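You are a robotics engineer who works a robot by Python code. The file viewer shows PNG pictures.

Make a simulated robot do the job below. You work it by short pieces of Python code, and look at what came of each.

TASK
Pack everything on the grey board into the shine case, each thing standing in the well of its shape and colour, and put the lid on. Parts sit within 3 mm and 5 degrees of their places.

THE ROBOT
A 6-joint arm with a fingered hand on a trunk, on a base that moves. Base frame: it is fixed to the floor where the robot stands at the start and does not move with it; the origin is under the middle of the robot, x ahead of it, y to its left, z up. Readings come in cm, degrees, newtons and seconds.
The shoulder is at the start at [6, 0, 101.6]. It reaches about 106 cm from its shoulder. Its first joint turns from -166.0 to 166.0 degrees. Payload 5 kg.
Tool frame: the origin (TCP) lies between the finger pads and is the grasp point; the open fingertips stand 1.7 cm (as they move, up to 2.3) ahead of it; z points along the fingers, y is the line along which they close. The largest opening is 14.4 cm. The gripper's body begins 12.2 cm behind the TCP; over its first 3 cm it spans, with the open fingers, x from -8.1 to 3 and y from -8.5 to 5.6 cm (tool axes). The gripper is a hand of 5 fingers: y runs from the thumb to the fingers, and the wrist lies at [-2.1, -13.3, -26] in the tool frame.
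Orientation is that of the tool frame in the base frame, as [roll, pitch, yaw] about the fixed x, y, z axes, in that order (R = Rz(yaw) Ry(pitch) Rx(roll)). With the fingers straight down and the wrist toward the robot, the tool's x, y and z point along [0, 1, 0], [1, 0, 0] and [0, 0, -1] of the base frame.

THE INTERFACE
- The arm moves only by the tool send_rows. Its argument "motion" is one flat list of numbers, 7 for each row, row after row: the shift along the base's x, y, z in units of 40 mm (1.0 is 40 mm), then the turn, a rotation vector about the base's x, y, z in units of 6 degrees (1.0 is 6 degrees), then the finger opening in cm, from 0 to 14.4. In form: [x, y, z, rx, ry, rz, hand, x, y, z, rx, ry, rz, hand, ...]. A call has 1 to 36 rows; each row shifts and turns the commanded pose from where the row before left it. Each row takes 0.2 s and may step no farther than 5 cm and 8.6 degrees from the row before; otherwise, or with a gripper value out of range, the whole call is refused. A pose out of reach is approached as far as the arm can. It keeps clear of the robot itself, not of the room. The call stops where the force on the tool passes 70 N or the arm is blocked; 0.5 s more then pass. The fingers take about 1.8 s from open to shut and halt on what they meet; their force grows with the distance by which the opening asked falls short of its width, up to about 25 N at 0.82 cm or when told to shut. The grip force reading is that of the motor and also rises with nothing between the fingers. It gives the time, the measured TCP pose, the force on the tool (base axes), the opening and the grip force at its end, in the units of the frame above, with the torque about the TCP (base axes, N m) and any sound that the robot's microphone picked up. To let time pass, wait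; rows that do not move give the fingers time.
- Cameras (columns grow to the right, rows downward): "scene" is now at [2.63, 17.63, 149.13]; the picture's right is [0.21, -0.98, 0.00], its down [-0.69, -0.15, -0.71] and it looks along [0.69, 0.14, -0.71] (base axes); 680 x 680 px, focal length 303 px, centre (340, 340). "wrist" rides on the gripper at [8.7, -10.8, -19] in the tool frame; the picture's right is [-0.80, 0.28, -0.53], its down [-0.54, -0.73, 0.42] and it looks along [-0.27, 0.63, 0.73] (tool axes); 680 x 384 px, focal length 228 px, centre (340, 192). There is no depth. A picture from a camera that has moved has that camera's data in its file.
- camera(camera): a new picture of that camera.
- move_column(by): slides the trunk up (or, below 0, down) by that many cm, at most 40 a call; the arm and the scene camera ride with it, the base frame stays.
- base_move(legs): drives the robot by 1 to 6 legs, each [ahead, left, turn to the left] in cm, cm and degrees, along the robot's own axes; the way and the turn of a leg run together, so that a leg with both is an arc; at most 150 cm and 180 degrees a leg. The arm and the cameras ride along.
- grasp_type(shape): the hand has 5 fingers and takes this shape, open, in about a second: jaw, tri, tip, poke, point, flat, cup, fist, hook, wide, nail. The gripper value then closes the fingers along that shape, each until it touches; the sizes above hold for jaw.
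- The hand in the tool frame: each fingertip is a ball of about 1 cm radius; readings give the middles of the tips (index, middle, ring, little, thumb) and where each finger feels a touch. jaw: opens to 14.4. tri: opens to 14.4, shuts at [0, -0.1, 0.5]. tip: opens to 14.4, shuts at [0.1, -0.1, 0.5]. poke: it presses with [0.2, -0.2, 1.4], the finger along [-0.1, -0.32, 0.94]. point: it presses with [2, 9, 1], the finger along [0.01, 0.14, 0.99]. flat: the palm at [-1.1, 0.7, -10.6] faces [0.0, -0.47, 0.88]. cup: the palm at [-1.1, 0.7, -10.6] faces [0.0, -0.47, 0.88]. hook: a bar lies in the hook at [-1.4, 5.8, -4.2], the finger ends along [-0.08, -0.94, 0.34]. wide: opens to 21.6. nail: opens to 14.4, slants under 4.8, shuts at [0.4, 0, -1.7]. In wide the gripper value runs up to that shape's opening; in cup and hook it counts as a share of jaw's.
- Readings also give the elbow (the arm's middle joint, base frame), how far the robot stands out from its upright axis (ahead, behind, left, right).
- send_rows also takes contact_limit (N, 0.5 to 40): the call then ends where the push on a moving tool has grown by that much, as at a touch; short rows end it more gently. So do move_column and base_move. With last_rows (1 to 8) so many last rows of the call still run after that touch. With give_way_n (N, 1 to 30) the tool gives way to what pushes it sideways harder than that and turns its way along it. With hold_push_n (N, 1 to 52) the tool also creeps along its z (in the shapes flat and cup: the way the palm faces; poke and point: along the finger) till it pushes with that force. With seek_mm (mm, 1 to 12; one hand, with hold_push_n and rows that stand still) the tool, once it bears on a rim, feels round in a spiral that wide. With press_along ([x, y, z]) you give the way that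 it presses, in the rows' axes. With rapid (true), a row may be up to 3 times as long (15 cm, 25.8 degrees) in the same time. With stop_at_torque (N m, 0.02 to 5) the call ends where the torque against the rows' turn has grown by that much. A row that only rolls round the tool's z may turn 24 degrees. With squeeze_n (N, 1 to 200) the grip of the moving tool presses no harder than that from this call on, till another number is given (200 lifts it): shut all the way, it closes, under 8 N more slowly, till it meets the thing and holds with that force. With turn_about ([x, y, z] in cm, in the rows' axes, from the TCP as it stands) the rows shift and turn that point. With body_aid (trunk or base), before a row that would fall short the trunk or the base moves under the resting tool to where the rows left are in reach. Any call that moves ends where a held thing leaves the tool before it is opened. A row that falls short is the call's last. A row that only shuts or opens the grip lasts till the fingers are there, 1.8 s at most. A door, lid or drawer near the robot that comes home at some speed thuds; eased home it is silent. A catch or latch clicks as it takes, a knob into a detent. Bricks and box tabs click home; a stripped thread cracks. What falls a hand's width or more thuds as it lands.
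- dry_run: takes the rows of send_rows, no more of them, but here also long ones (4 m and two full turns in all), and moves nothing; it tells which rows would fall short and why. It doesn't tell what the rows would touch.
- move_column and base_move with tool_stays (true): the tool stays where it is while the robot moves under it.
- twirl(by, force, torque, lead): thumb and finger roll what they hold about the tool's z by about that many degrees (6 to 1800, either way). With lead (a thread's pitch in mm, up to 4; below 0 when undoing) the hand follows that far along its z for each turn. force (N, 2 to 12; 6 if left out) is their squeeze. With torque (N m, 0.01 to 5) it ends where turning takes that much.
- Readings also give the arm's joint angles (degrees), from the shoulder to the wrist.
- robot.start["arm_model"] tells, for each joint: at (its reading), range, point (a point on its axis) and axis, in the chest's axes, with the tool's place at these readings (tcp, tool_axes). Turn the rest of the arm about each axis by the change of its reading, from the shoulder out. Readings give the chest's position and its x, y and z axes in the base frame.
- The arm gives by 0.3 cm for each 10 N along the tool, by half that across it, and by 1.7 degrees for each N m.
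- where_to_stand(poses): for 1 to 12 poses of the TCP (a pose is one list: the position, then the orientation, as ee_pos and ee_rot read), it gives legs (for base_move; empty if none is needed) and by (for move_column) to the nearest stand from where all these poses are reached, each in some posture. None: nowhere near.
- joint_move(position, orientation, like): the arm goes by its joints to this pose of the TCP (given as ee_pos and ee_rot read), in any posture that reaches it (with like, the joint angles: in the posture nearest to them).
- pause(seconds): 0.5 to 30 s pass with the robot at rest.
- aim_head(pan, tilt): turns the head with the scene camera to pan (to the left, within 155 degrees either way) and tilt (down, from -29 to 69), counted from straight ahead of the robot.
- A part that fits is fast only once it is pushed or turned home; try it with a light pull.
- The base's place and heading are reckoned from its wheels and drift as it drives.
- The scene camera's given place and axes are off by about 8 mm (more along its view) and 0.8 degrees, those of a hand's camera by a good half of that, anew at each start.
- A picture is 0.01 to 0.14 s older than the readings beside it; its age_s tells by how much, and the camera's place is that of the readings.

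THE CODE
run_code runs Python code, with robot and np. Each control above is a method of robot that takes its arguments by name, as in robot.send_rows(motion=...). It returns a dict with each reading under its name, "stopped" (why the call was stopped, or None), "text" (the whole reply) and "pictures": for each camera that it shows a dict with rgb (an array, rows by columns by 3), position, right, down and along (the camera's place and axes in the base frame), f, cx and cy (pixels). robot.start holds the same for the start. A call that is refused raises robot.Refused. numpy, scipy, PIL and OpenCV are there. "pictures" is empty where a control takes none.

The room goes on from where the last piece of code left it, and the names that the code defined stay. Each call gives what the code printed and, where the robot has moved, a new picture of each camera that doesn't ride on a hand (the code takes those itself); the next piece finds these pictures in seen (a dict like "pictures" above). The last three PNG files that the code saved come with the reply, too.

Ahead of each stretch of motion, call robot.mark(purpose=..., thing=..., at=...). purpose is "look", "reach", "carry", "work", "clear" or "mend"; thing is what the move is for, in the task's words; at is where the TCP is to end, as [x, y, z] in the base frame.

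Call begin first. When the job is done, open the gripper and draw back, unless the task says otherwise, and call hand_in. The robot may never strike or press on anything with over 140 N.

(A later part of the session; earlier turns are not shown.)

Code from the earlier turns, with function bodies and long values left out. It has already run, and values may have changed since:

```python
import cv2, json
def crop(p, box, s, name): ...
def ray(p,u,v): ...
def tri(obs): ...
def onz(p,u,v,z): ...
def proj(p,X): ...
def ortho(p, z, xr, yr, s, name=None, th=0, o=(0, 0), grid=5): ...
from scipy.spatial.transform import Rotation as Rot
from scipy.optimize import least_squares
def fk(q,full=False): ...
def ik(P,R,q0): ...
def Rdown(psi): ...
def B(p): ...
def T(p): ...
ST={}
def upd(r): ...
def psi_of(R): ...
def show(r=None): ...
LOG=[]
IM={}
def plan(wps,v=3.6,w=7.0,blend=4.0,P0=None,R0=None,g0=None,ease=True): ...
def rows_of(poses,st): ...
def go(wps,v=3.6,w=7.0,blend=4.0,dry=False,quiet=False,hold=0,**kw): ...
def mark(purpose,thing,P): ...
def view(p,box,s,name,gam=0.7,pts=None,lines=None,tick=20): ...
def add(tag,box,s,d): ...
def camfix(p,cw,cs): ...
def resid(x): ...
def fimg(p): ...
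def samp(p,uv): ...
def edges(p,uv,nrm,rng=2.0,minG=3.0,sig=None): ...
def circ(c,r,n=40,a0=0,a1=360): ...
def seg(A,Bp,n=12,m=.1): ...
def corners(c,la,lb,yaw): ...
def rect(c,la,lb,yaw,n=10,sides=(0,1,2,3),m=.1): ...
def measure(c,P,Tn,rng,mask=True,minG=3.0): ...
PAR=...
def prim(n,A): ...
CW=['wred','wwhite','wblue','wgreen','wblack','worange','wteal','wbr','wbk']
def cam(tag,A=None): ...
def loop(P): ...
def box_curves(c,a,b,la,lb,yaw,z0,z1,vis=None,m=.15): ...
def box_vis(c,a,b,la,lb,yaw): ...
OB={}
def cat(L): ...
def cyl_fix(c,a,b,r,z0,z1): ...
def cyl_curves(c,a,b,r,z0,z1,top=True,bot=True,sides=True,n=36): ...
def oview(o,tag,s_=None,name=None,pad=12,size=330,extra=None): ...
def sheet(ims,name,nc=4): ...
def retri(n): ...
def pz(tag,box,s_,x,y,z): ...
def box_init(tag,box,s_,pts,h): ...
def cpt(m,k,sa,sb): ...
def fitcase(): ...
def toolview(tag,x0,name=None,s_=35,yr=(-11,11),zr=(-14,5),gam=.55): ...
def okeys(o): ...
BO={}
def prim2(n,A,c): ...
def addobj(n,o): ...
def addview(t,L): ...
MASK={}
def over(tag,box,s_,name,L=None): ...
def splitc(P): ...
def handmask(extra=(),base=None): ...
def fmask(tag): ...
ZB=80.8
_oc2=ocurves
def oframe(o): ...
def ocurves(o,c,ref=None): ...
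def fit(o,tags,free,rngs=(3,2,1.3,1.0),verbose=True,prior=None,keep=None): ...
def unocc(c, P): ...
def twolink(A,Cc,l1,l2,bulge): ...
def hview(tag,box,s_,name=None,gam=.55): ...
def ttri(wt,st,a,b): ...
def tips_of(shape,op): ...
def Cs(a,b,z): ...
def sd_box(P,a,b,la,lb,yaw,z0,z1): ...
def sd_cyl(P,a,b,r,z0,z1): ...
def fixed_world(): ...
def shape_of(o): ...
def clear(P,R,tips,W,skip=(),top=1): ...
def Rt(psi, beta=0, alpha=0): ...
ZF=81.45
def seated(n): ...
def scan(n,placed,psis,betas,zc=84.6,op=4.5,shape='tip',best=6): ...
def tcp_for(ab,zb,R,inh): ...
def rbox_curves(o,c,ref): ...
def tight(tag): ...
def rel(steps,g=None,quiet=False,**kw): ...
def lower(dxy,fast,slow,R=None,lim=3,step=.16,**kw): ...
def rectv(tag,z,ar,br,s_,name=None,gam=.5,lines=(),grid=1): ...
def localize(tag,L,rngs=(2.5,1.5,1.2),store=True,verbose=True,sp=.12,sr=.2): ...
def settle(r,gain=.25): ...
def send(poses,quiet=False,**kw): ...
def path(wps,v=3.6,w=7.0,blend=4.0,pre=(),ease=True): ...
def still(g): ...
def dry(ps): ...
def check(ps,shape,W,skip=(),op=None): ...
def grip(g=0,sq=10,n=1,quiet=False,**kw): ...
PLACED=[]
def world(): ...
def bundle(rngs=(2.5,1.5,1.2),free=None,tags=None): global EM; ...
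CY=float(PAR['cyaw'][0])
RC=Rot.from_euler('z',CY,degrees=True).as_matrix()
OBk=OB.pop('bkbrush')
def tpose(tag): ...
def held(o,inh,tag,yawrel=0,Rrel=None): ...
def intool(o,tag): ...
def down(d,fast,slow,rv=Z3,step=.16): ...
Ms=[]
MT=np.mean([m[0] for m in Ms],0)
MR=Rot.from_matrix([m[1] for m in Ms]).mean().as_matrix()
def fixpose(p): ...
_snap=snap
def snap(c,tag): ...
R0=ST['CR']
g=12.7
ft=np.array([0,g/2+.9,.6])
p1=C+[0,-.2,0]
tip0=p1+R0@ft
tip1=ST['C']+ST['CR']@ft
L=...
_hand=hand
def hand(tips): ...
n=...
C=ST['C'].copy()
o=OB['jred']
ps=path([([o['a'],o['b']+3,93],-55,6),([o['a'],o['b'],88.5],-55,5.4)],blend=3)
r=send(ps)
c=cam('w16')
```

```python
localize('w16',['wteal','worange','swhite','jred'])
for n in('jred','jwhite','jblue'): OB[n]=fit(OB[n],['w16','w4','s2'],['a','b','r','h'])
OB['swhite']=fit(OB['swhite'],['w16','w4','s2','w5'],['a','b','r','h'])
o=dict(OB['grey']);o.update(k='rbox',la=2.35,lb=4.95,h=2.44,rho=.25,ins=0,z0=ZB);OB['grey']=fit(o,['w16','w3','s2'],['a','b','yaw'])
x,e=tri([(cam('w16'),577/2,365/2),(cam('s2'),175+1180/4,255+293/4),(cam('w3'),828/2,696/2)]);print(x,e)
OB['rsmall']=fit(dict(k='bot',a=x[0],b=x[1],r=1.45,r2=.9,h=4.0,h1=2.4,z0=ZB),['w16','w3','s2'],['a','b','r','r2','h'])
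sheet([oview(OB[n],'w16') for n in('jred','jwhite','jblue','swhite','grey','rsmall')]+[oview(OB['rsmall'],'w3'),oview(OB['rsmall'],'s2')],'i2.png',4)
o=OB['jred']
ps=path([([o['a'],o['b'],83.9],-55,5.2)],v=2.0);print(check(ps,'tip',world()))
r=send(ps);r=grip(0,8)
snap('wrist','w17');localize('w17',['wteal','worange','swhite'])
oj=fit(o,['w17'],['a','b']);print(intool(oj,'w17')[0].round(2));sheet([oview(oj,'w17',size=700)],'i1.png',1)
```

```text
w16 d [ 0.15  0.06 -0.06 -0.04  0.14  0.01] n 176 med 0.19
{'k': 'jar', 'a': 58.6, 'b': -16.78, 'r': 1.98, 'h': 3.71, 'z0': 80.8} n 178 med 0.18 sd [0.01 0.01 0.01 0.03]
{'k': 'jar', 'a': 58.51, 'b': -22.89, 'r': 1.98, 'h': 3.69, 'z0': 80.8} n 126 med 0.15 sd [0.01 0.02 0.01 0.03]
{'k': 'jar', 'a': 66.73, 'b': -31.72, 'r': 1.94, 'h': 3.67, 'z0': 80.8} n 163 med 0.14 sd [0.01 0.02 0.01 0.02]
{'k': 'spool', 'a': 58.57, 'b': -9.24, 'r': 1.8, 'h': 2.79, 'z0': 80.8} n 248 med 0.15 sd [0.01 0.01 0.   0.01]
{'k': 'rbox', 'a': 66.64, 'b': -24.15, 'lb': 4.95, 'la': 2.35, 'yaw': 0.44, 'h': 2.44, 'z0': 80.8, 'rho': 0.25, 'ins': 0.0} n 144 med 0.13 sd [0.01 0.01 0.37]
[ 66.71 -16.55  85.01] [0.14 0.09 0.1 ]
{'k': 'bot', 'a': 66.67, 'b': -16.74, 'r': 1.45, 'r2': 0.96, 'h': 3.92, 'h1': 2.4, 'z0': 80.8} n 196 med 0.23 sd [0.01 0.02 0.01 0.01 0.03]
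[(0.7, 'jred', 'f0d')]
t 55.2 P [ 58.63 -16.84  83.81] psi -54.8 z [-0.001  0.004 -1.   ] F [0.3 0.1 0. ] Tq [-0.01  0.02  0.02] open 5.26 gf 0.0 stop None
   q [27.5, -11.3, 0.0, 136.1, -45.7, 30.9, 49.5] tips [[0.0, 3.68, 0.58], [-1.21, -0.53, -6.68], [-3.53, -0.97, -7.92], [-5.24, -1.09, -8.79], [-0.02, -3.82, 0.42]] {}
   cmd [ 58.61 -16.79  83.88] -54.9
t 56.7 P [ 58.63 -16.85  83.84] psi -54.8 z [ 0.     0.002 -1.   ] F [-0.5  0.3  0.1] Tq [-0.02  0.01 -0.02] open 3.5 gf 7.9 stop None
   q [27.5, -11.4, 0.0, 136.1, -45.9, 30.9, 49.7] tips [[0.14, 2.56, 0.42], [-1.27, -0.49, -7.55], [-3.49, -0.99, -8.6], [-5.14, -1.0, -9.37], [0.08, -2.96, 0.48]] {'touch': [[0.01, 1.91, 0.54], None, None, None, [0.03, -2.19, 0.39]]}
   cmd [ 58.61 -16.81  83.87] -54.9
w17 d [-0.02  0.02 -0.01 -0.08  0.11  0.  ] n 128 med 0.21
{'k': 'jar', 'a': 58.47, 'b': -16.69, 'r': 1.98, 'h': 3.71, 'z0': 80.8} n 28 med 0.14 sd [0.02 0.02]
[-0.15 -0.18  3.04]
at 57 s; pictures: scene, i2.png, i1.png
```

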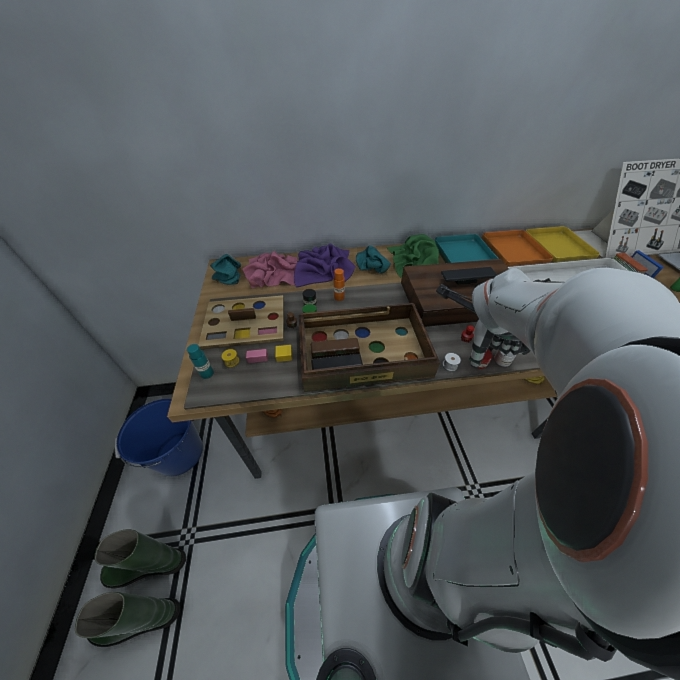

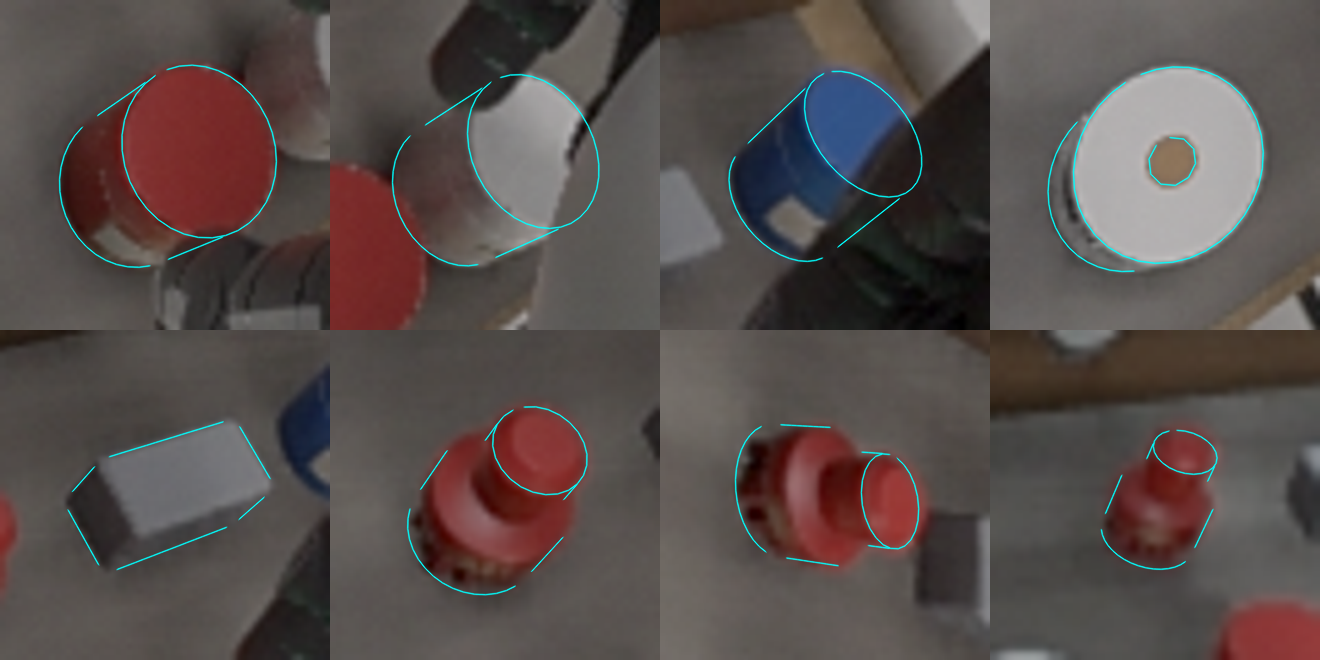

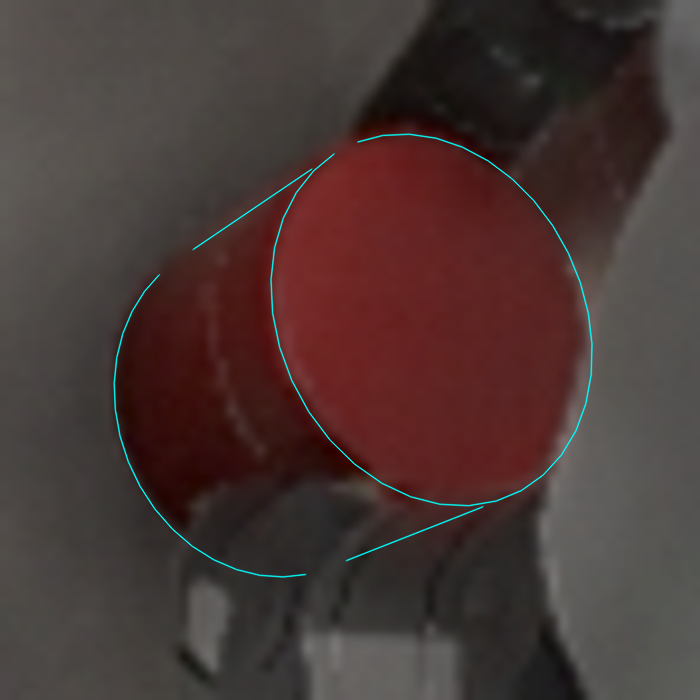

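```python
def tight(tag):
    p=IM[tag];c=cam(tag,dict(PAR,**{'d_'+tag:np.zeros(6)}));tips=np.array(p['r']['fingertips']);uv=proj(c,p['P']+tips@p['R'].T);I=lambda q:tuple(int(round(x)) for x in q)
    M=cv2.fillPoly(np.zeros((384,680),np.uint8),[np.array([(680,215),(580,160),(440,115),(400,120),(396,150),(405,180),(380,196),(363,218),(355,240),(352,262),(352,300),(390,312),(462,258),(495,312),(560,375),(600,384),(680,384)],np.int32)],1)
    cv2.line(M,I(uv[4]),(368,274),1,29);cv2.line(M,I(uv[4]+[4,7]),(368,283),1,32);return M
for t in('w16','w17'):
    localize(t,['wteal','worange'],store=False);localize(t,['swhite'],store=False)
MASK['w17']=tight('w17')
oj=fit(o,['w17'],['a','b']);print(intool(oj,'w17')[0].round(2))
oj2=fit(o,['w17'],['a','b','z0']);print(intool(oj2,'w17')[0].round(2))
c=cam('w17');im=view(c,(0,150,400,384),3.5,'i2.png',lines=[proj(c,l[0]) for l in ocurves(oj,c)+ocurves(OB['swhite'],c)]+[(proj(c,loop(prim(n,PAR)[0])),(255,255,0)) for n in('wteal','worange')]+[(cc[:,0,:]+.5,(255,0,255)) for cc in cv2.findContours(MASK['w17'],0,1)[0]])
```

```text
w16 d [ 0.08  0.16 -0.02 -0.72 -0.46 -0.03] n 64 med 0.14
w16 d [ 0.13 -0.04 -0.14  1.23 -0.16 -0.02] n 63 med 0.11
w17 d [-0.03  0.07  0.06 -0.79 -0.39 -0.02] n 64 med 0.11
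w17 d [-0.02  0.02 -0.13  1.17 -0.07  0.01] n 64 med 0.15
{'k': 'jar', 'a': 58.48, 'b': -16.7, 'r': 1.98, 'h': 3.71, 'z0': 80.8} n 39 med 0.14 sd [0.01 0.01]
[-0.15 -0.17  3.04]
{'k': 'jar', 'a': 58.5, 'b': -16.78, 'r': 1.98, 'h': 3.71, 'z0': 80.68} n 40 med 0.15 sd [0.02 0.09 0.14]
[-0.18 -0.1   3.16]
at 57 s; pictures: i2.png
```

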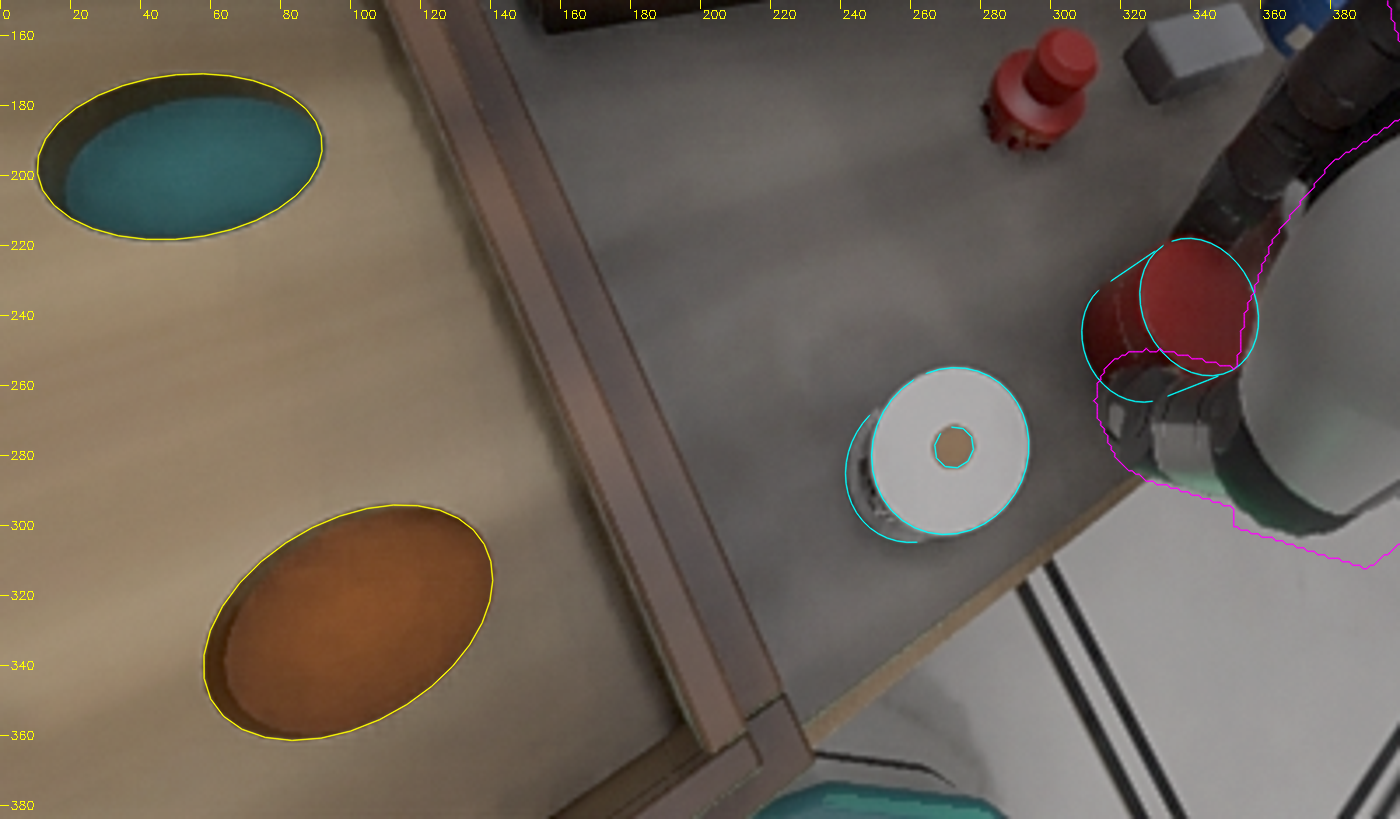

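```python
def localize(tag,L,rngs=(2.5,1.5,1.2),store=True,verbose=True,sp=.07,sr=.1):
    d=np.zeros(6);A=dict(PAR)
    for rng in rngs:
        A['d_'+tag]=d;c=cam(tag,A);E=[]
        for n in L:
            P,Tn=prim2(n,PAR,c);ok,q,nr,G=measure(c,P,Tn,rng,MASK.get(tag,True))
            if VIS is not None: ok&=VIS(c,P)
            if ok.sum()>2: E.append((P[ok],q[ok],nr[ok]))
        if not E:
            print(tag,'no edges');PAR['d_'+tag]=np.zeros(6);return np.zeros(6)
        P,q,nr=[np.concatenate([e[i] for e in E]) for i in range(3)]
        def f(x):
            A['d_'+tag]=x;e=((proj(cam(tag,A),P)-q)*nr).sum(1)/.3
            return np.r_[np.sign(e)*np.sqrt(np.log1p(e*e))*.5,x/np.array([sp]*3+[sr]*3)]
        s=least_squares(f,d);d=s.x
    A['d_'+tag]=d;e=((proj(cam(tag,A),P)-q)*nr).sum(1)
    if store: PAR['d_'+tag]=d
    if verbose: print(tag,'d',d.round(2),'n',len(P),'med %.2f'%np.median(np.abs(e)))
    return d
EXTRA={}
def VIS(c,P):
    """points that no mapped body hides from the camera"""
    W=dict(world(),**EXTRA);D=c['position']-P;D/=np.linalg.norm(D,axis=1)[:,None]
    Q=P[:,None]+np.arange(.7,16,.35)[None,:,None]*D[:,None];ok=np.ones(len(P),bool)
    for n,s_ in W.items():
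        if n in('board','insert','tray'): continue
        d=(sd_box if s_[0]=='box' else sd_cyl)(Q,*s_[1:]);d0=(sd_box if s_[0]=='box' else sd_cyl)(P,*s_[1:])
        ok&=~((d<.12).any(1)&~((d0<.15)&(not n.startswith('w'))))
    return ok
for n in CW[:7]: PAR[n][2]=2.1 if PAR[n][2]>2 else 1.7
JAR=OB.pop('jred');inh=np.array([-.15,-.16,3.04]);W=world()
for psi in(-89.5,-95,-100):
  for off in(1.5,1.8,2.1):
    R=Rdown(psi);P=tcp_for(np.array([*PAR['wred'][:2],0])+R@[0,off,0],82.41,R,inh);print(psi,off,P.round(2),clear(P,R,tips_of('tip',4.2),W,top=3))
```

```text
-89.5 1.5 [71.19 20.61 85.45] [(-0.02, 'lip_left', 'tp'), (0.35, 'wall_left', 'tp'), (1.52, 'insert', 'f0d')]
-89.5 1.8 [71.19 20.31 85.45] [(0.24, 'lip_left', 'tp'), (0.6, 'wall_left', 'tp'), (1.52, 'insert', 'f0d')]
-89.5 2.1 [71.2  20.01 85.45] [(0.51, 'lip_left', 'tp'), (0.86, 'wall_left', 'tp'), (1.52, 'insert', 'f0d')]
-95 1.5 [71.03 20.61 85.45] [(0.01, 'lip_left', 'tp'), (0.38, 'wall_left', 'tp'), (1.52, 'insert', 'f0d')]
-95 1.8 [71.   20.31 85.45] [(0.27, 'lip_left', 'tp'), (0.63, 'wall_left', 'tp'), (1.52, 'insert', 'f0d')]
-95 2.1 [70.98 20.01 85.45] [(0.54, 'lip_left', 'tp'), (0.89, 'wall_left', 'tp'), (1.52, 'insert', 'f0d')]
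-100 1.5 [70.88 20.61 85.45] [(0.06, 'lip_left', 'tp'), (0.42, 'wall_left', 'tp'), (1.44, 'ledge_back', 'td')]
-100 1.8 [70.83 20.32 85.45] [(0.32, 'lip_left', 'tp'), (0.67, 'wall_left', 'tp'), (1.49, 'ledge_back', 'td')]
-100 2.1 [70.78 20.02 85.45] [(0.59, 'lip_left', 'tp'), (0.93, 'wall_left', 'tp'), (1.52, 'insert', 'f0d')]
at 57 s; pictures: none, as the robot has not moved
```

```python
R=Rdown(CY-90);Pset=tcp_for(np.array([*PAR['wred'][:2],0])+R@[0,2.0,0],82.41,R,inh);Ph=Pset+[0,0,1.0]
mark('carry','red jar',Pset);C=ST['C'].copy()
ps=path([([C[0],C[1],93],None,0),([Ph[0]-1,Ph[1]-4,93],R,0),([Ph[0],Ph[1]-.6,91],R,0),(Ph,R,0)],v=3.4,blend=2.5)
print(check(ps,'tip',world(),op=3.6),dry(ps));r=send(ps)
def inhand(tag,o,inh,L=CW,free=('a','b','z0'),name='i1.png',box=(220,140,420,320),prior=None,yawrel=0):
    MASK[tag]=fmask(tag);oh=held(o,inh,tag,yawrel);EXTRA['wheld']=shape_of(dict(oh,r=oh.get('r',0)+.1));localize(tag,L);EXTRA.clear()
    MASK[tag]=tight(tag);oh=held(o,inh,tag,yawrel);of=fit(oh,[tag],list(free),prior=prior,verbose=False);c=cam(tag)
    print('tool',tpose(tag)[0].round(2),'thing',np.round([of['a'],of['b'],of['z0']],2),{k:round(of[k],1) for k in('yaw','ta','tb')},'in hand',intool(of,tag)[0].round(2))
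    if name: view(c,box,5,name,.55,lines=[proj(c,l[0]) for l in ocurves(of,c)]+[(proj(c,l),(255,255,0)) for n in L if n not in BO for l in splitc(prim(n,PAR)[0])])
    return of
_cyl=cyl_curves
def tilt_curves(o,c,fn):
    """curves of an upright thing, seen tilted by ta, tb about its foot"""
    if not(o.get('ta') or o.get('tb')): return fn(o,c)
    O=np.array([o['a'],o['b'],o['z0']]);Rt_=Rot.from_rotvec(np.radians([o.get('ta',0),o.get('tb',0),0])).as_matrix()
    c2=dict(c);c2['position']=O+Rt_.T@(c['position']-O)
    return [(O+(P-O)@Rt_.T,Tn@Rt_.T) for P,Tn in fn(o,c2)]
def ocurves(o,c,ref=None):
    if o['k']=='rbox': return rbox_curves(o,c,ref or o)
    if o['k']=='box': return _oc2(o,c,ref)
    return tilt_curves(o,c,_oc2)
snap('wrist','w18');of=inhand('w18',JAR,inh,free=('a','b'))
of=inhand('w18',JAR,inh,free=('a','b','z0','ta','tb'),prior=dict(ta=3,tb=3,z0=.3))
```

```text
[(1.01, 'lip_left', 'tp'), (1.07, 'jwhite', 'f0d'), (2.79, 'lip_back', 'f0d'), (4.01, 'lip_right', 'f0d'), (6.59, 'wbr', 'td')] ['every row is in reach']
t 61.0 P [71.28 20.21 86.4 ] psi -89.4 z [-0.003 -0.005 -1.   ] F [0.2 0.3 0.1] Tq [0.01 0.02 0.  ] open 3.4 gf 8.2 stop None
   q [-27.5, 21.0, 0.0, 93.9, -64.7, 102.7, 93.8] tips [[0.14, 2.56, 0.42], [-1.16, -0.23, -8.21], [-3.57, -0.6, -9.27], [-5.29, -0.76, -9.93], [-0.14, -3.0, 0.42]] {'touch': [[-0.01, 1.82, 0.58], None, None, None, [-0.04, -2.11, 0.42]]}
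   cmd [71.22 20.14 86.44] -89.5
w18 d [ 0.02  0.04  0.01 -0.02  0.    0.02] n 46 med 0.16
tool [71.33 20.22 86.36] thing [71.19 20.36 83.32] {'yaw': -89.4, 'ta': -0.4, 'tb': 0.2} in hand [-0.13 -0.17  3.04]
w18 d [ 0.02  0.04  0.01 -0.02  0.    0.02] n 46 med 0.16
tool [71.33 20.22 86.36] thing [71.23 20.3  83.19] {'yaw': -89.4, 'ta': 0.3, 'tb': -1.7} in hand [-0.09 -0.1   3.17]
at 61 s; pictures: scene, i1.png
```

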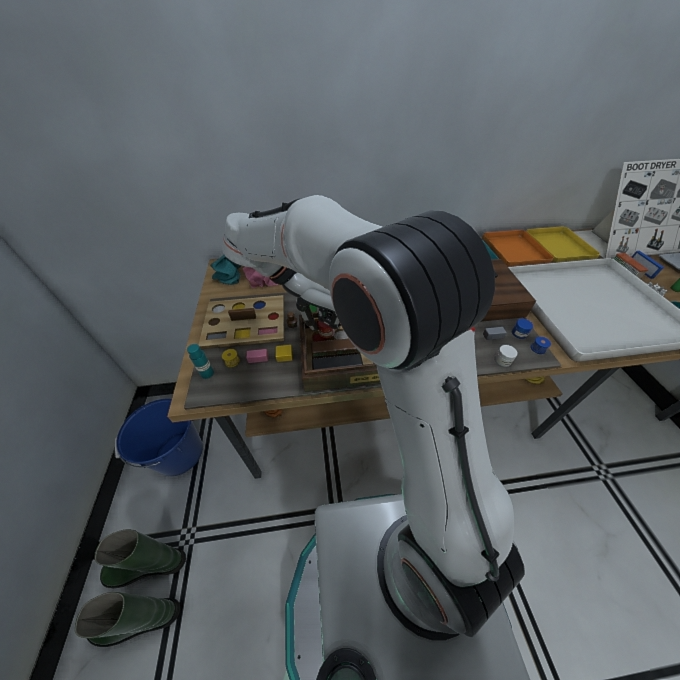

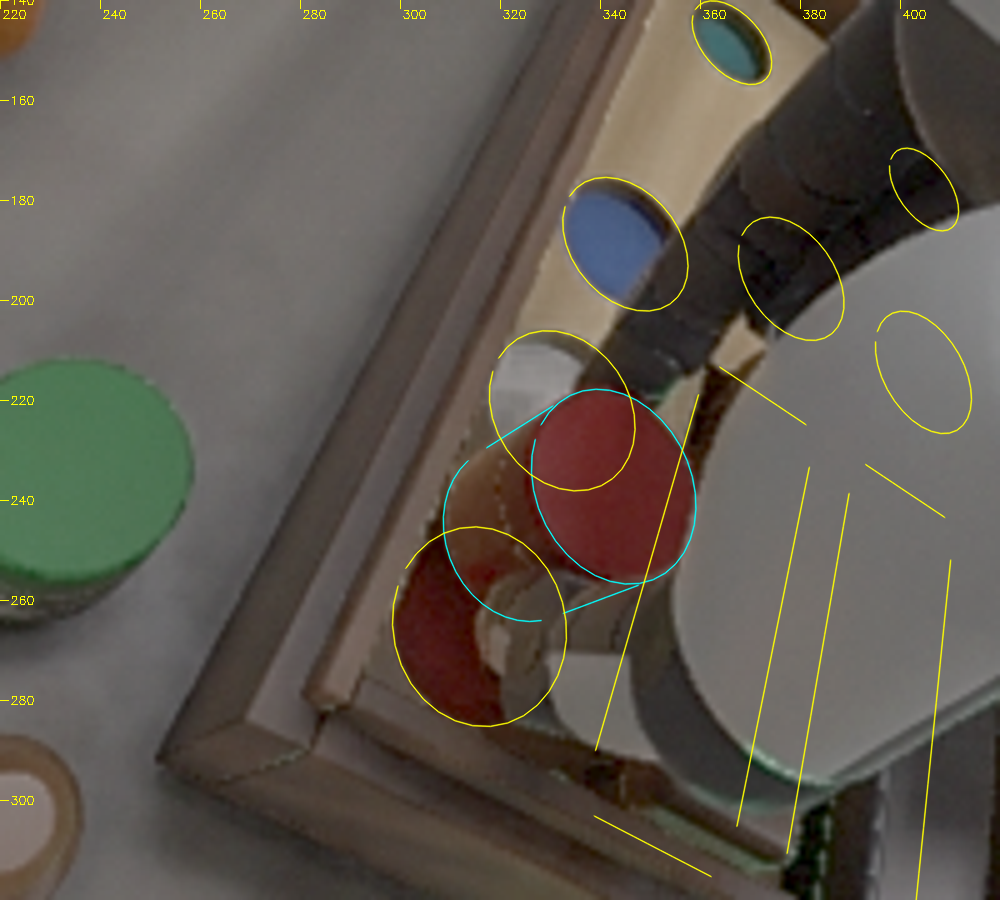

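```python
r=send(down([-.15,-.05],.3,1.0),contact_limit=2.5)
snap('wrist','w19');of=inhand('w19',JAR,inh,free=('a','b'),name=None)
C=ST['C'].copy();R0=ST['CR'].copy();OBr=dict(JAR,a=of['a'],b=of['b'],z0=82.41)
mark('work','red jar',C+[0,1,0])
def ftip(g): return np.array([0.03,g/2+1.0,.58])
p1=C+[0,-.1,0];ps=[(p1,R0,4.2),(p1,R0,4.2)];tip0=p1+R0@ftip(4.2);print(tip0)
da=(of['a']-C[0])*1.0+(C[0]-tpose('w19')[0][0])*.6;print('da',da)
for i,al in enumerate((5,12,19,26,32,36)):
    t=al/36;g=4.2+.5*t;R=Rt(CY-90,0,al);ps.append((tip0+[da*t,-.35*min(1,2*t),(83.85-tip0[2])*t]-R@ftip(g),R,g))
W=world();W['jr']=shape_of(OBr)
print(check(ps[1:],'tip',W),dry(ps))
for p,R,g in ps: print(p.round(2),clear(p,R,tips_of('tip',g),W,top=3))
W.pop('jr');print(clear(ps[-1][0]+[0,2.8,0],ps[-1][1],tips_of('tip',4.7),W,top=3))
```

```text
t 63.2 P [71.06 20.12 85.4 ] psi -89.4 z [-0.003 -0.005 -1.   ] F [-0.  -0.4  1.3] Tq [ 0.    0.01 -0.03] open 3.43 gf 8.1 stop stopped in row 8: the force on the tool changed by as much as was asked; the commanded pose now lies on the row's line, as far along as the tool got
   q [-27.6, 21.2, 0.0, 95.2, -64.1, 101.1, 95.3] tips [[0.14, 2.56, 0.42], [-1.16, -0.23, -8.21], [-3.57, -0.6, -9.27], [-5.29, -0.76, -9.93], [-0.14, -3.0, 0.42]] {'touch': [[0.05, 1.79, 0.63], None, None, None, [-0.13, -2.12, 0.41]]}
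   cmd [71.07 20.09 85.4 ] -89.5
w19 d [ 0.03  0.1  -0.05 -0.01  0.    0.01] n 48 med 0.20
tool [71.06 20.08 85.37] thing [70.93 20.23 82.33] {'yaw': -89.4, 'ta': -0.3, 'tb': 0.1} in hand [-0.11 -0.16  3.04]
[71.12148895 16.88767479 84.82403504]
da -0.12666333163866456
[(-1.04, 'jr', 'td'), (0.5, 'insert', 'f0d')] ['every row is in reach']
[71.07 19.99 85.4 ] [(-0.04, 'jr', 'td'), (0.51, 'lip_left', 'tp'), (0.85, 'wall_left', 'tp')]
[71.07 19.99 85.4 ] [(-0.04, 'jr', 'td'), (0.51, 'lip_left', 'tp'), (0.85, 'wall_left', 'tp')]
[71.05 19.86 85.54] [(-0.11, 'jr', 'td'), (1.01, 'lip_left', 'tp'), (1.34, 'insert', 'f0d')]
[71.03 19.65 85.73] [(-0.29, 'jr', 'td'), (1.15, 'insert', 'f0d'), (1.7, 'lip_left', 'tp')]
[71.   19.4  85.91] [(-0.32, 'jr', 'td'), (0.96, 'insert', 'f0d'), (1.69, 'ledge_back', 'f0p')]
[70.98 19.23 86.08] [(0.11, 'jr', 'td'), (0.77, 'insert', 'f0d'), (1.6, 'ledge_back', 'f0p')]
[70.96 19.05 86.21] [(0.57, 'jr', 'td'), (0.61, 'insert', 'f0d'), (1.54, 'ledge_back', 'f0p')]
[70.95 18.91 86.29] [(0.5, 'insert', 'f0d'), (0.79, 'jr', 'f0d'), (1.49, 'ledge_back', 'f0p')]
[(0.47, 'lip_left', 'td'), (0.5, 'insert', 'f0d'), (0.98, 'wall_left', 'td')]
at 63 s; pictures: scene
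```

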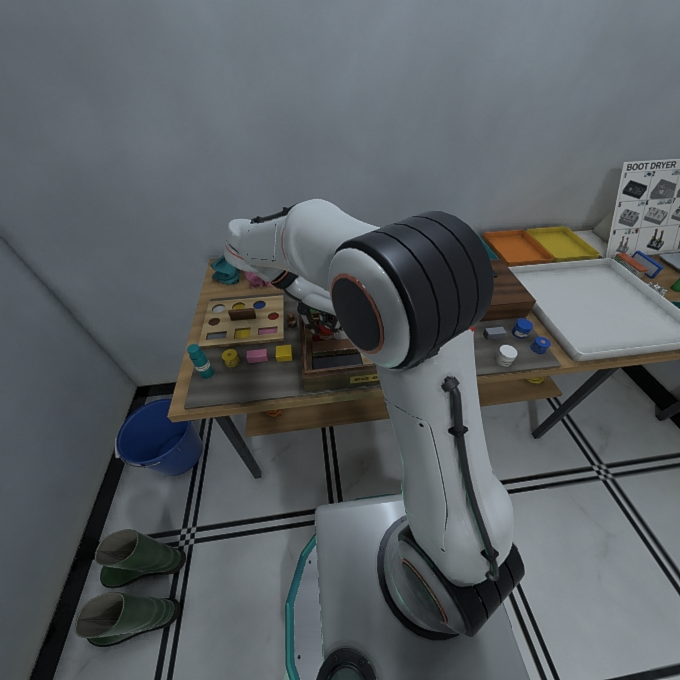

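```python
g=4.8;th=np.array([0,-(g/2+1.08),.38]);ft=ftip(g)
p1=C+[0,-.12,0];ps=[(p1,R0,g),(p1,R0,g)];t0=p1+R0@th;i0=p1+R0@ft
for al in (6,13,20,26,32,38):
    R=Rt(CY-90,0,al);t=al/38;zi=i0[2]+(83.85-i0[2])*t
    if al<=26: bi=t0[1]+.05-(R@(th-ft))[1]
    ps.append((np.array([i0[0]-.1*t,bi,zi])-R@ft,R,g))
W=world();W['jr']=shape_of(OBr)
for p,R,g in ps: print(p.round(2),(p+R@ft).round(2),clear(p,R,tips_of('tip',g),W,top=3))
r=send(ps)
snap('wrist','w20');EXTRA['wj']=W['jr'];localize('w20',CW);EXTRA.clear();MASK['w20']=tight('w20')
of=fit(OBr,['w20'],['a','b']);P,R=tpose('w20');print('index',(P+R@np.array(r['fingertips'][0])).round(2),'well',PAR['wred'])
c=cam('w20');view(c,(220,140,420,320),5,'i1.png',.55,lines=[proj(c,l[0]) for l in ocurves(of,c)]+[(proj(c,l),(255,255,0)) for n in CW for l in splitc(prim(n,PAR)[0])]);
```

```text
[71.07 19.97 85.4 ] [71.12 16.57 84.82] [(0.24, 'jr', 'td'), (0.35, 'lip_left', 'tp'), (0.68, 'wall_left', 'tp')]
[71.07 19.97 85.4 ] [71.12 16.57 84.82] [(0.24, 'jr', 'td'), (0.35, 'lip_left', 'tp'), (0.68, 'wall_left', 'tp')]
[71.05 20.   85.6 ] [71.11 16.68 84.67] [(0.29, 'jr', 'td'), (0.78, 'lip_left', 'tp'), (1.19, 'wall_left', 'td')]
[71.03 20.02 85.82] [71.09 16.84 84.49] [(0.3, 'jr', 'td'), (1.14, 'insert', 'f0d'), (1.34, 'lip_left', 'td')]
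[71.02 20.1  86.02] [71.07 17.1  84.31] [(0.23, 'jr', 'f0d'), (0.96, 'insert', 'f0d'), (1.55, 'lip_left', 'td')]
[71.   20.2  86.17] [71.06 17.4  84.16] [(-0.07, 'jr', 'f0d'), (0.81, 'insert', 'f0d'), (1.57, 'ledge_back', 'f0p')]
[70.99 19.98 86.3 ] [71.04 17.4  84.  ] [(-0.08, 'jr', 'f0d'), (0.66, 'insert', 'f0d'), (1.51, 'ledge_back', 'f0p')]
[70.98 19.72 86.4 ] [71.02 17.4  83.85] [(-0.08, 'jr', 'f0d'), (0.5, 'insert', 'f0d'), (1.44, 'ledge_back', 'f0p')]
t 65.2 P [70.98 19.71 86.46] psi -89.9 z [-0.007  0.618 -0.786] F [0. 0. 0.] Tq [-0.02 -0.    0.05] open 4.87 gf 0.0 stop None
   q [-7.0, 10.4, 0.0, 104.1, -20.5, 77.4, 74.4] tips [[-0.06, 3.45, 0.6], [-1.28, -0.49, -6.76], [-3.64, -1.02, -7.85], [-5.25, -1.16, -8.82], [0.0, -3.56, 0.4]] {}
   cmd [70.98 19.72 86.42] -89.6
w20 d [ 0.07 -0.08  0.02 -0.03 -0.    0.05] n 56 med 0.17
{'k': 'jar', 'a': 71.23, 'b': 20.23, 'r': 1.98, 'h': 3.71, 'z0': 82.41} n 29 med 0.22 sd [0.02 0.03]
index [70.91 17.33 83.78] well [71.0254463  22.27226463  2.1       ]
at 65 s; pictures: scene, i1.png
```

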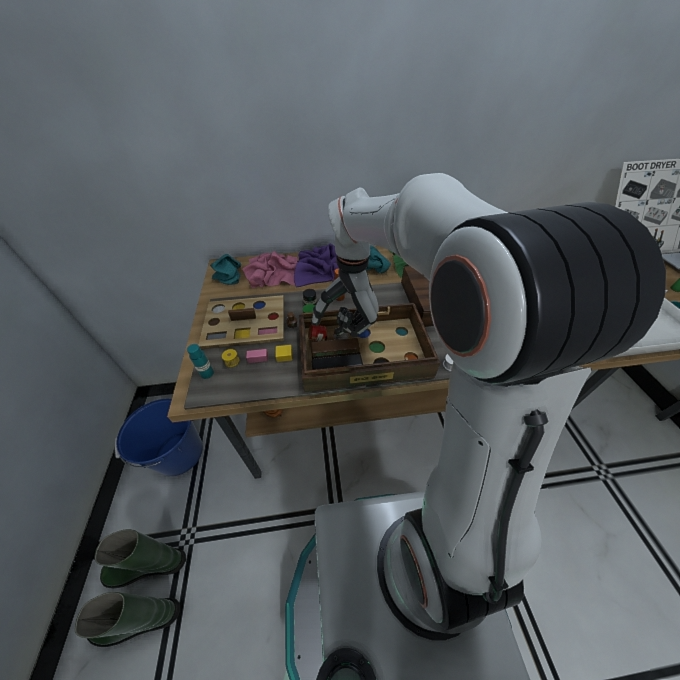

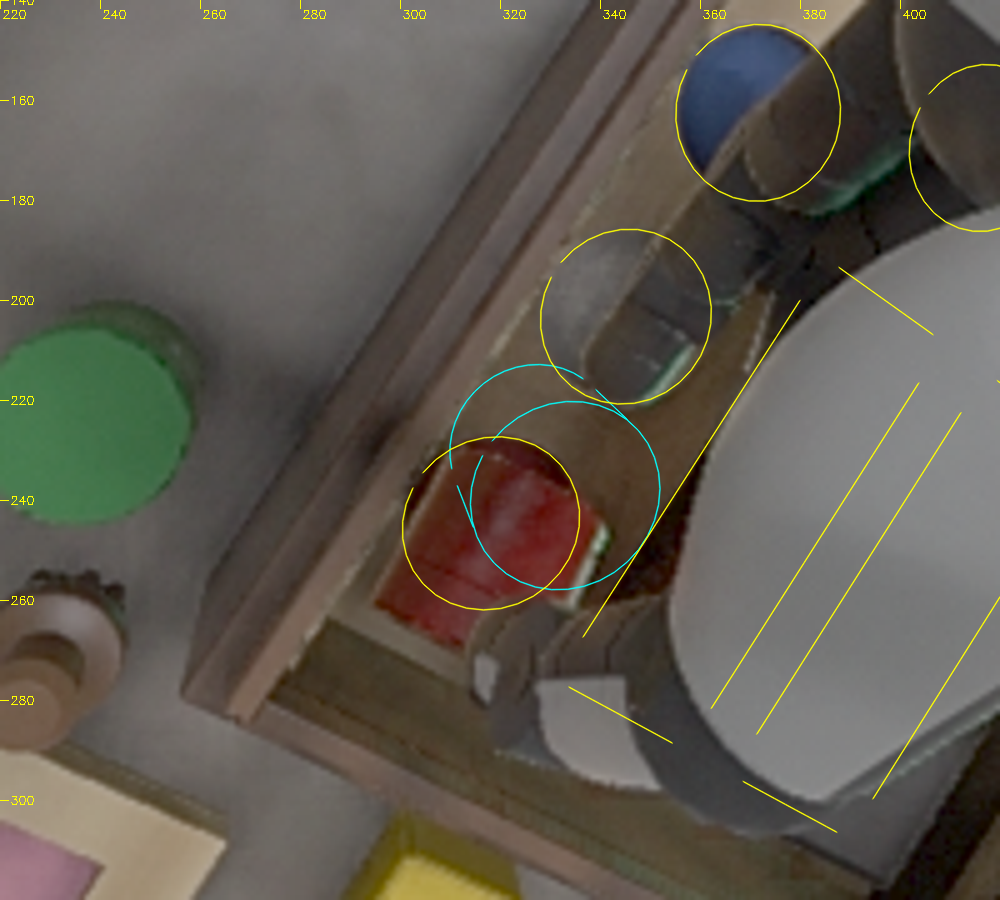

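```python
snap('scene','s20')
sheet([view(IM['w20'],(280,205,370,295),9,None,.5,tick=10),view(IM['s20'],(295,305,349,359),15,None,.5,tick=10)],'i1.png',2)
```

```text
at 65 s; pictures: i1.png
```

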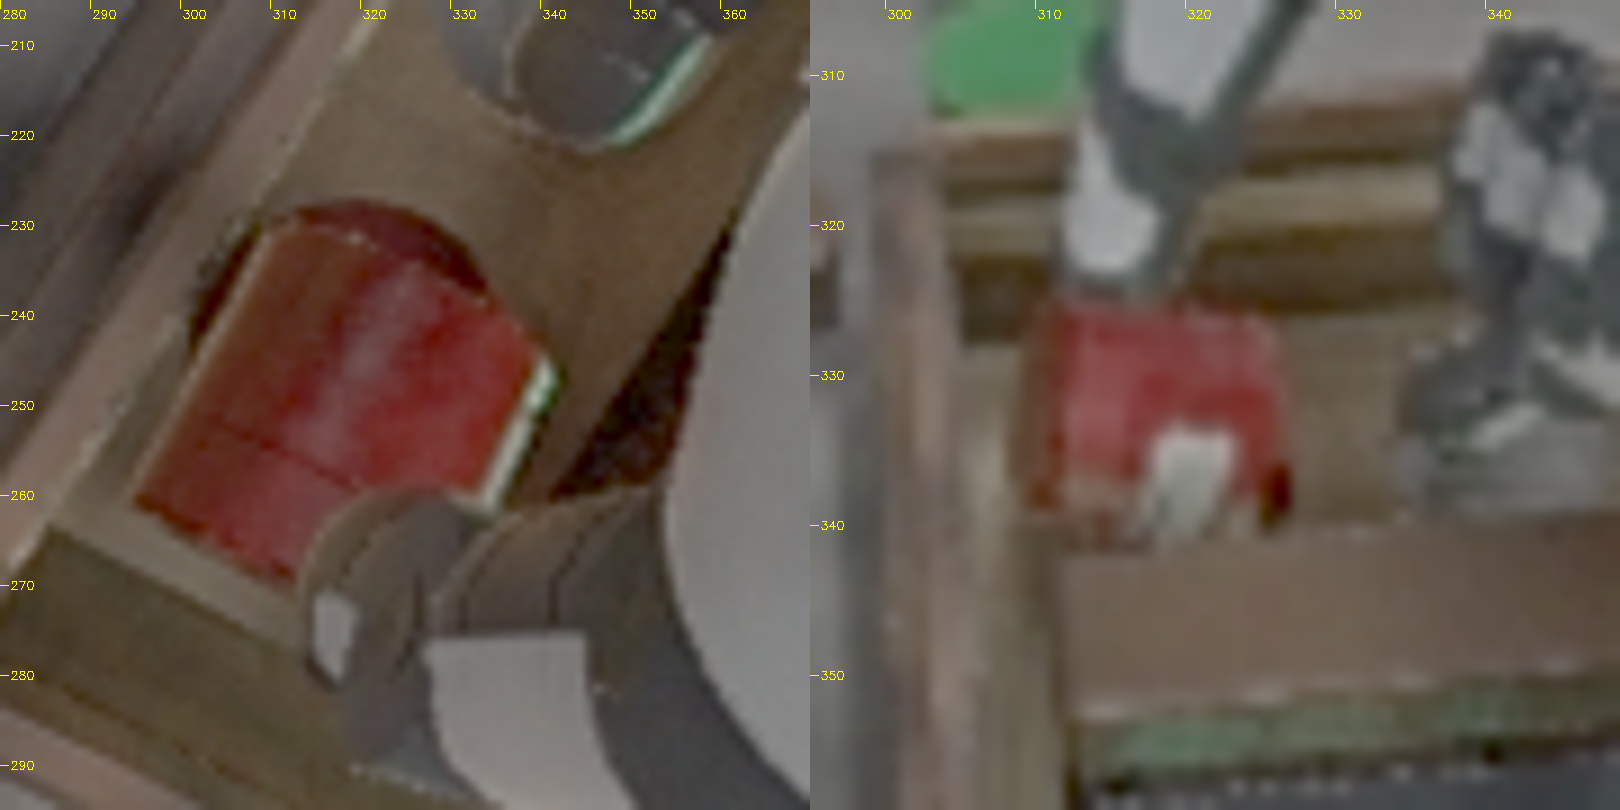

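```python
def lie_curves(o,c,ref):
    def fr(o):
        el,az=np.radians(o['el']),np.radians(o['az']);u=np.array([np.cos(el)*np.cos(az),np.cos(el)*np.sin(az),np.sin(el)]);return np.array([o['a'],o['b'],o['zc']]),u
    M0,u0=fr(ref);M,u=fr(o);d=c['position']-M;e1=d-u*(d@u);D=np.linalg.norm(e1);e1/=D;e2=np.cross(u,e1);al=np.arccos(o['r']/D);L=[]
    for s_ in(1,-1):
        E=M+s_*u*o['h']/2;facing=(c['position']-(M0+s_*u0*o['h']/2))@(s_*u0)>0
        t=np.linspace(0,2*np.pi,36,endpoint=False) if facing else np.linspace(-al,al,18)*.93
        L.append((E+o['r']*(np.outer(np.cos(t),e1)+np.outer(np.sin(t),e2)),-np.outer(np.sin(t),e1)+np.outer(np.cos(t),e2)))
        q=o['r']*(np.cos(al)*e1+s_*np.sin(al)*e2);L.append(seg(M+q-u*o['h']/2,M+q+u*o['h']/2,12))
    return L
_oc3=ocurves
def ocurves(o,c,ref=None): return lie_curves(o,c,ref or o) if o['k']=='lie' else _oc3(o,c,ref)
x,e=tri([(cam('w20'),317,252),(cam('s20'),317.5,334)]);print(x,e)
best=[]
for el in(0,15,30):
    ol=fit(dict(k='lie',a=x[0],b=x[1],zc=x[2],el=el,az=90,r=1.97,h=3.7),['w20','s20'],['a','b','zc','el','az'],rngs=(4,3,2,1.5,1),prior=dict(el=20,az=20));best.append(ol)
sheet([oview(o_,t,size=500) for t in('w20','s20') for o_ in best],'i1.png',3)
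```

```text
[71.04 22.78 83.45] [0.05 0.05]
{'k': 'lie', 'a': 71.07, 'b': 22.55, 'zc': 83.73, 'el': 5.45, 'az': 94.15, 'r': 1.97, 'h': 3.7} n 116 med 0.20 sd [0.01 0.01 0.05 0.48 0.45]
{'k': 'lie', 'a': 71.01, 'b': 22.78, 'zc': 83.84, 'el': 21.29, 'az': 93.98, 'r': 1.97, 'h': 3.7} n 129 med 0.22 sd [0.02 0.02 0.03 0.49 0.56]
{'k': 'lie', 'a': 70.91, 'b': 22.78, 'zc': 83.98, 'el': 21.14, 'az': 91.19, 'r': 1.97, 'h': 3.7} n 126 med 0.17 sd [0.01 0.01 0.03 0.42 0.51]
at 65 s; pictures: i1.png
```

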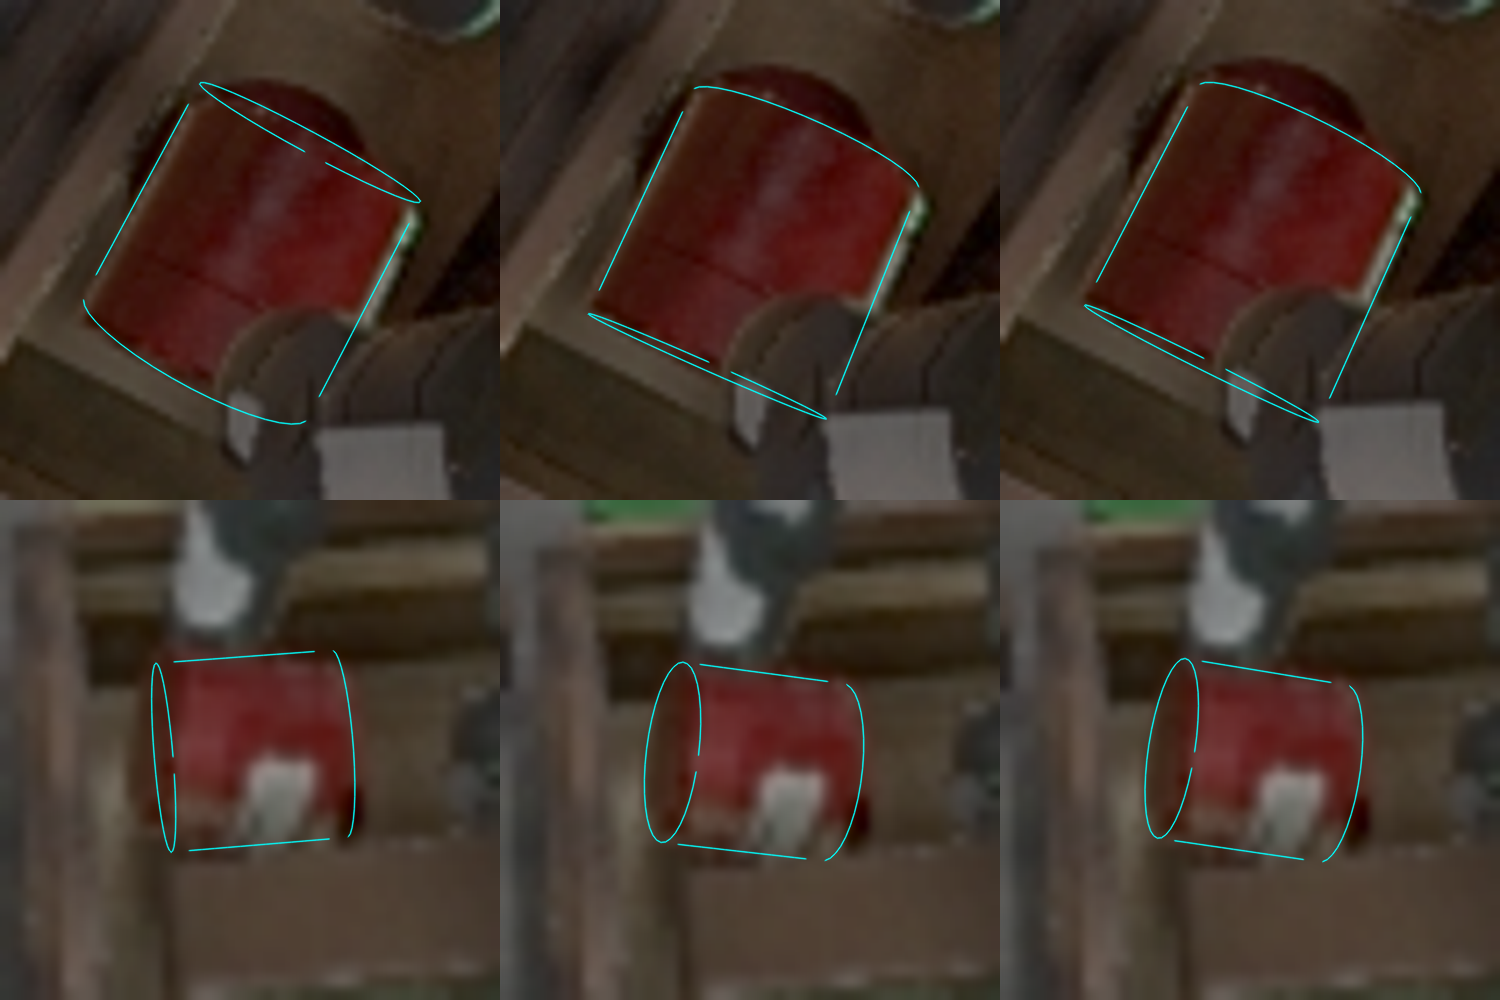

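```python
OL=dict(k='lie',a=70.97,b=22.78,zc=83.92,el=21.2,az=92,r=1.97,h=3.7)
def tv(tag,x0=0):
    im=toolview(tag,x0,None,s_=40,yr=(-10,10),zr=(-12,4));p=IM[tag]
    for n,A,Bb,r_ in hand(p['r']['fingertips']):
        if n[:2] in('f0','tm','tp','td'):
            for Q in(A,Bb): cv2.circle(im,(int((Q[1]+10)*40),int((Q[2]+12)*40)),int(r_*40),(0,255,255),1)
    return im
sheet([tv('s20'),tv('s5')],'i1.png',2)
sheet([hview('s20',(295,265,385,355),9),hview('w20',(290,130,450,290),810/160)],'i2.png',2)
```

```text
at 65 s; pictures: i1.png, i2.png
```

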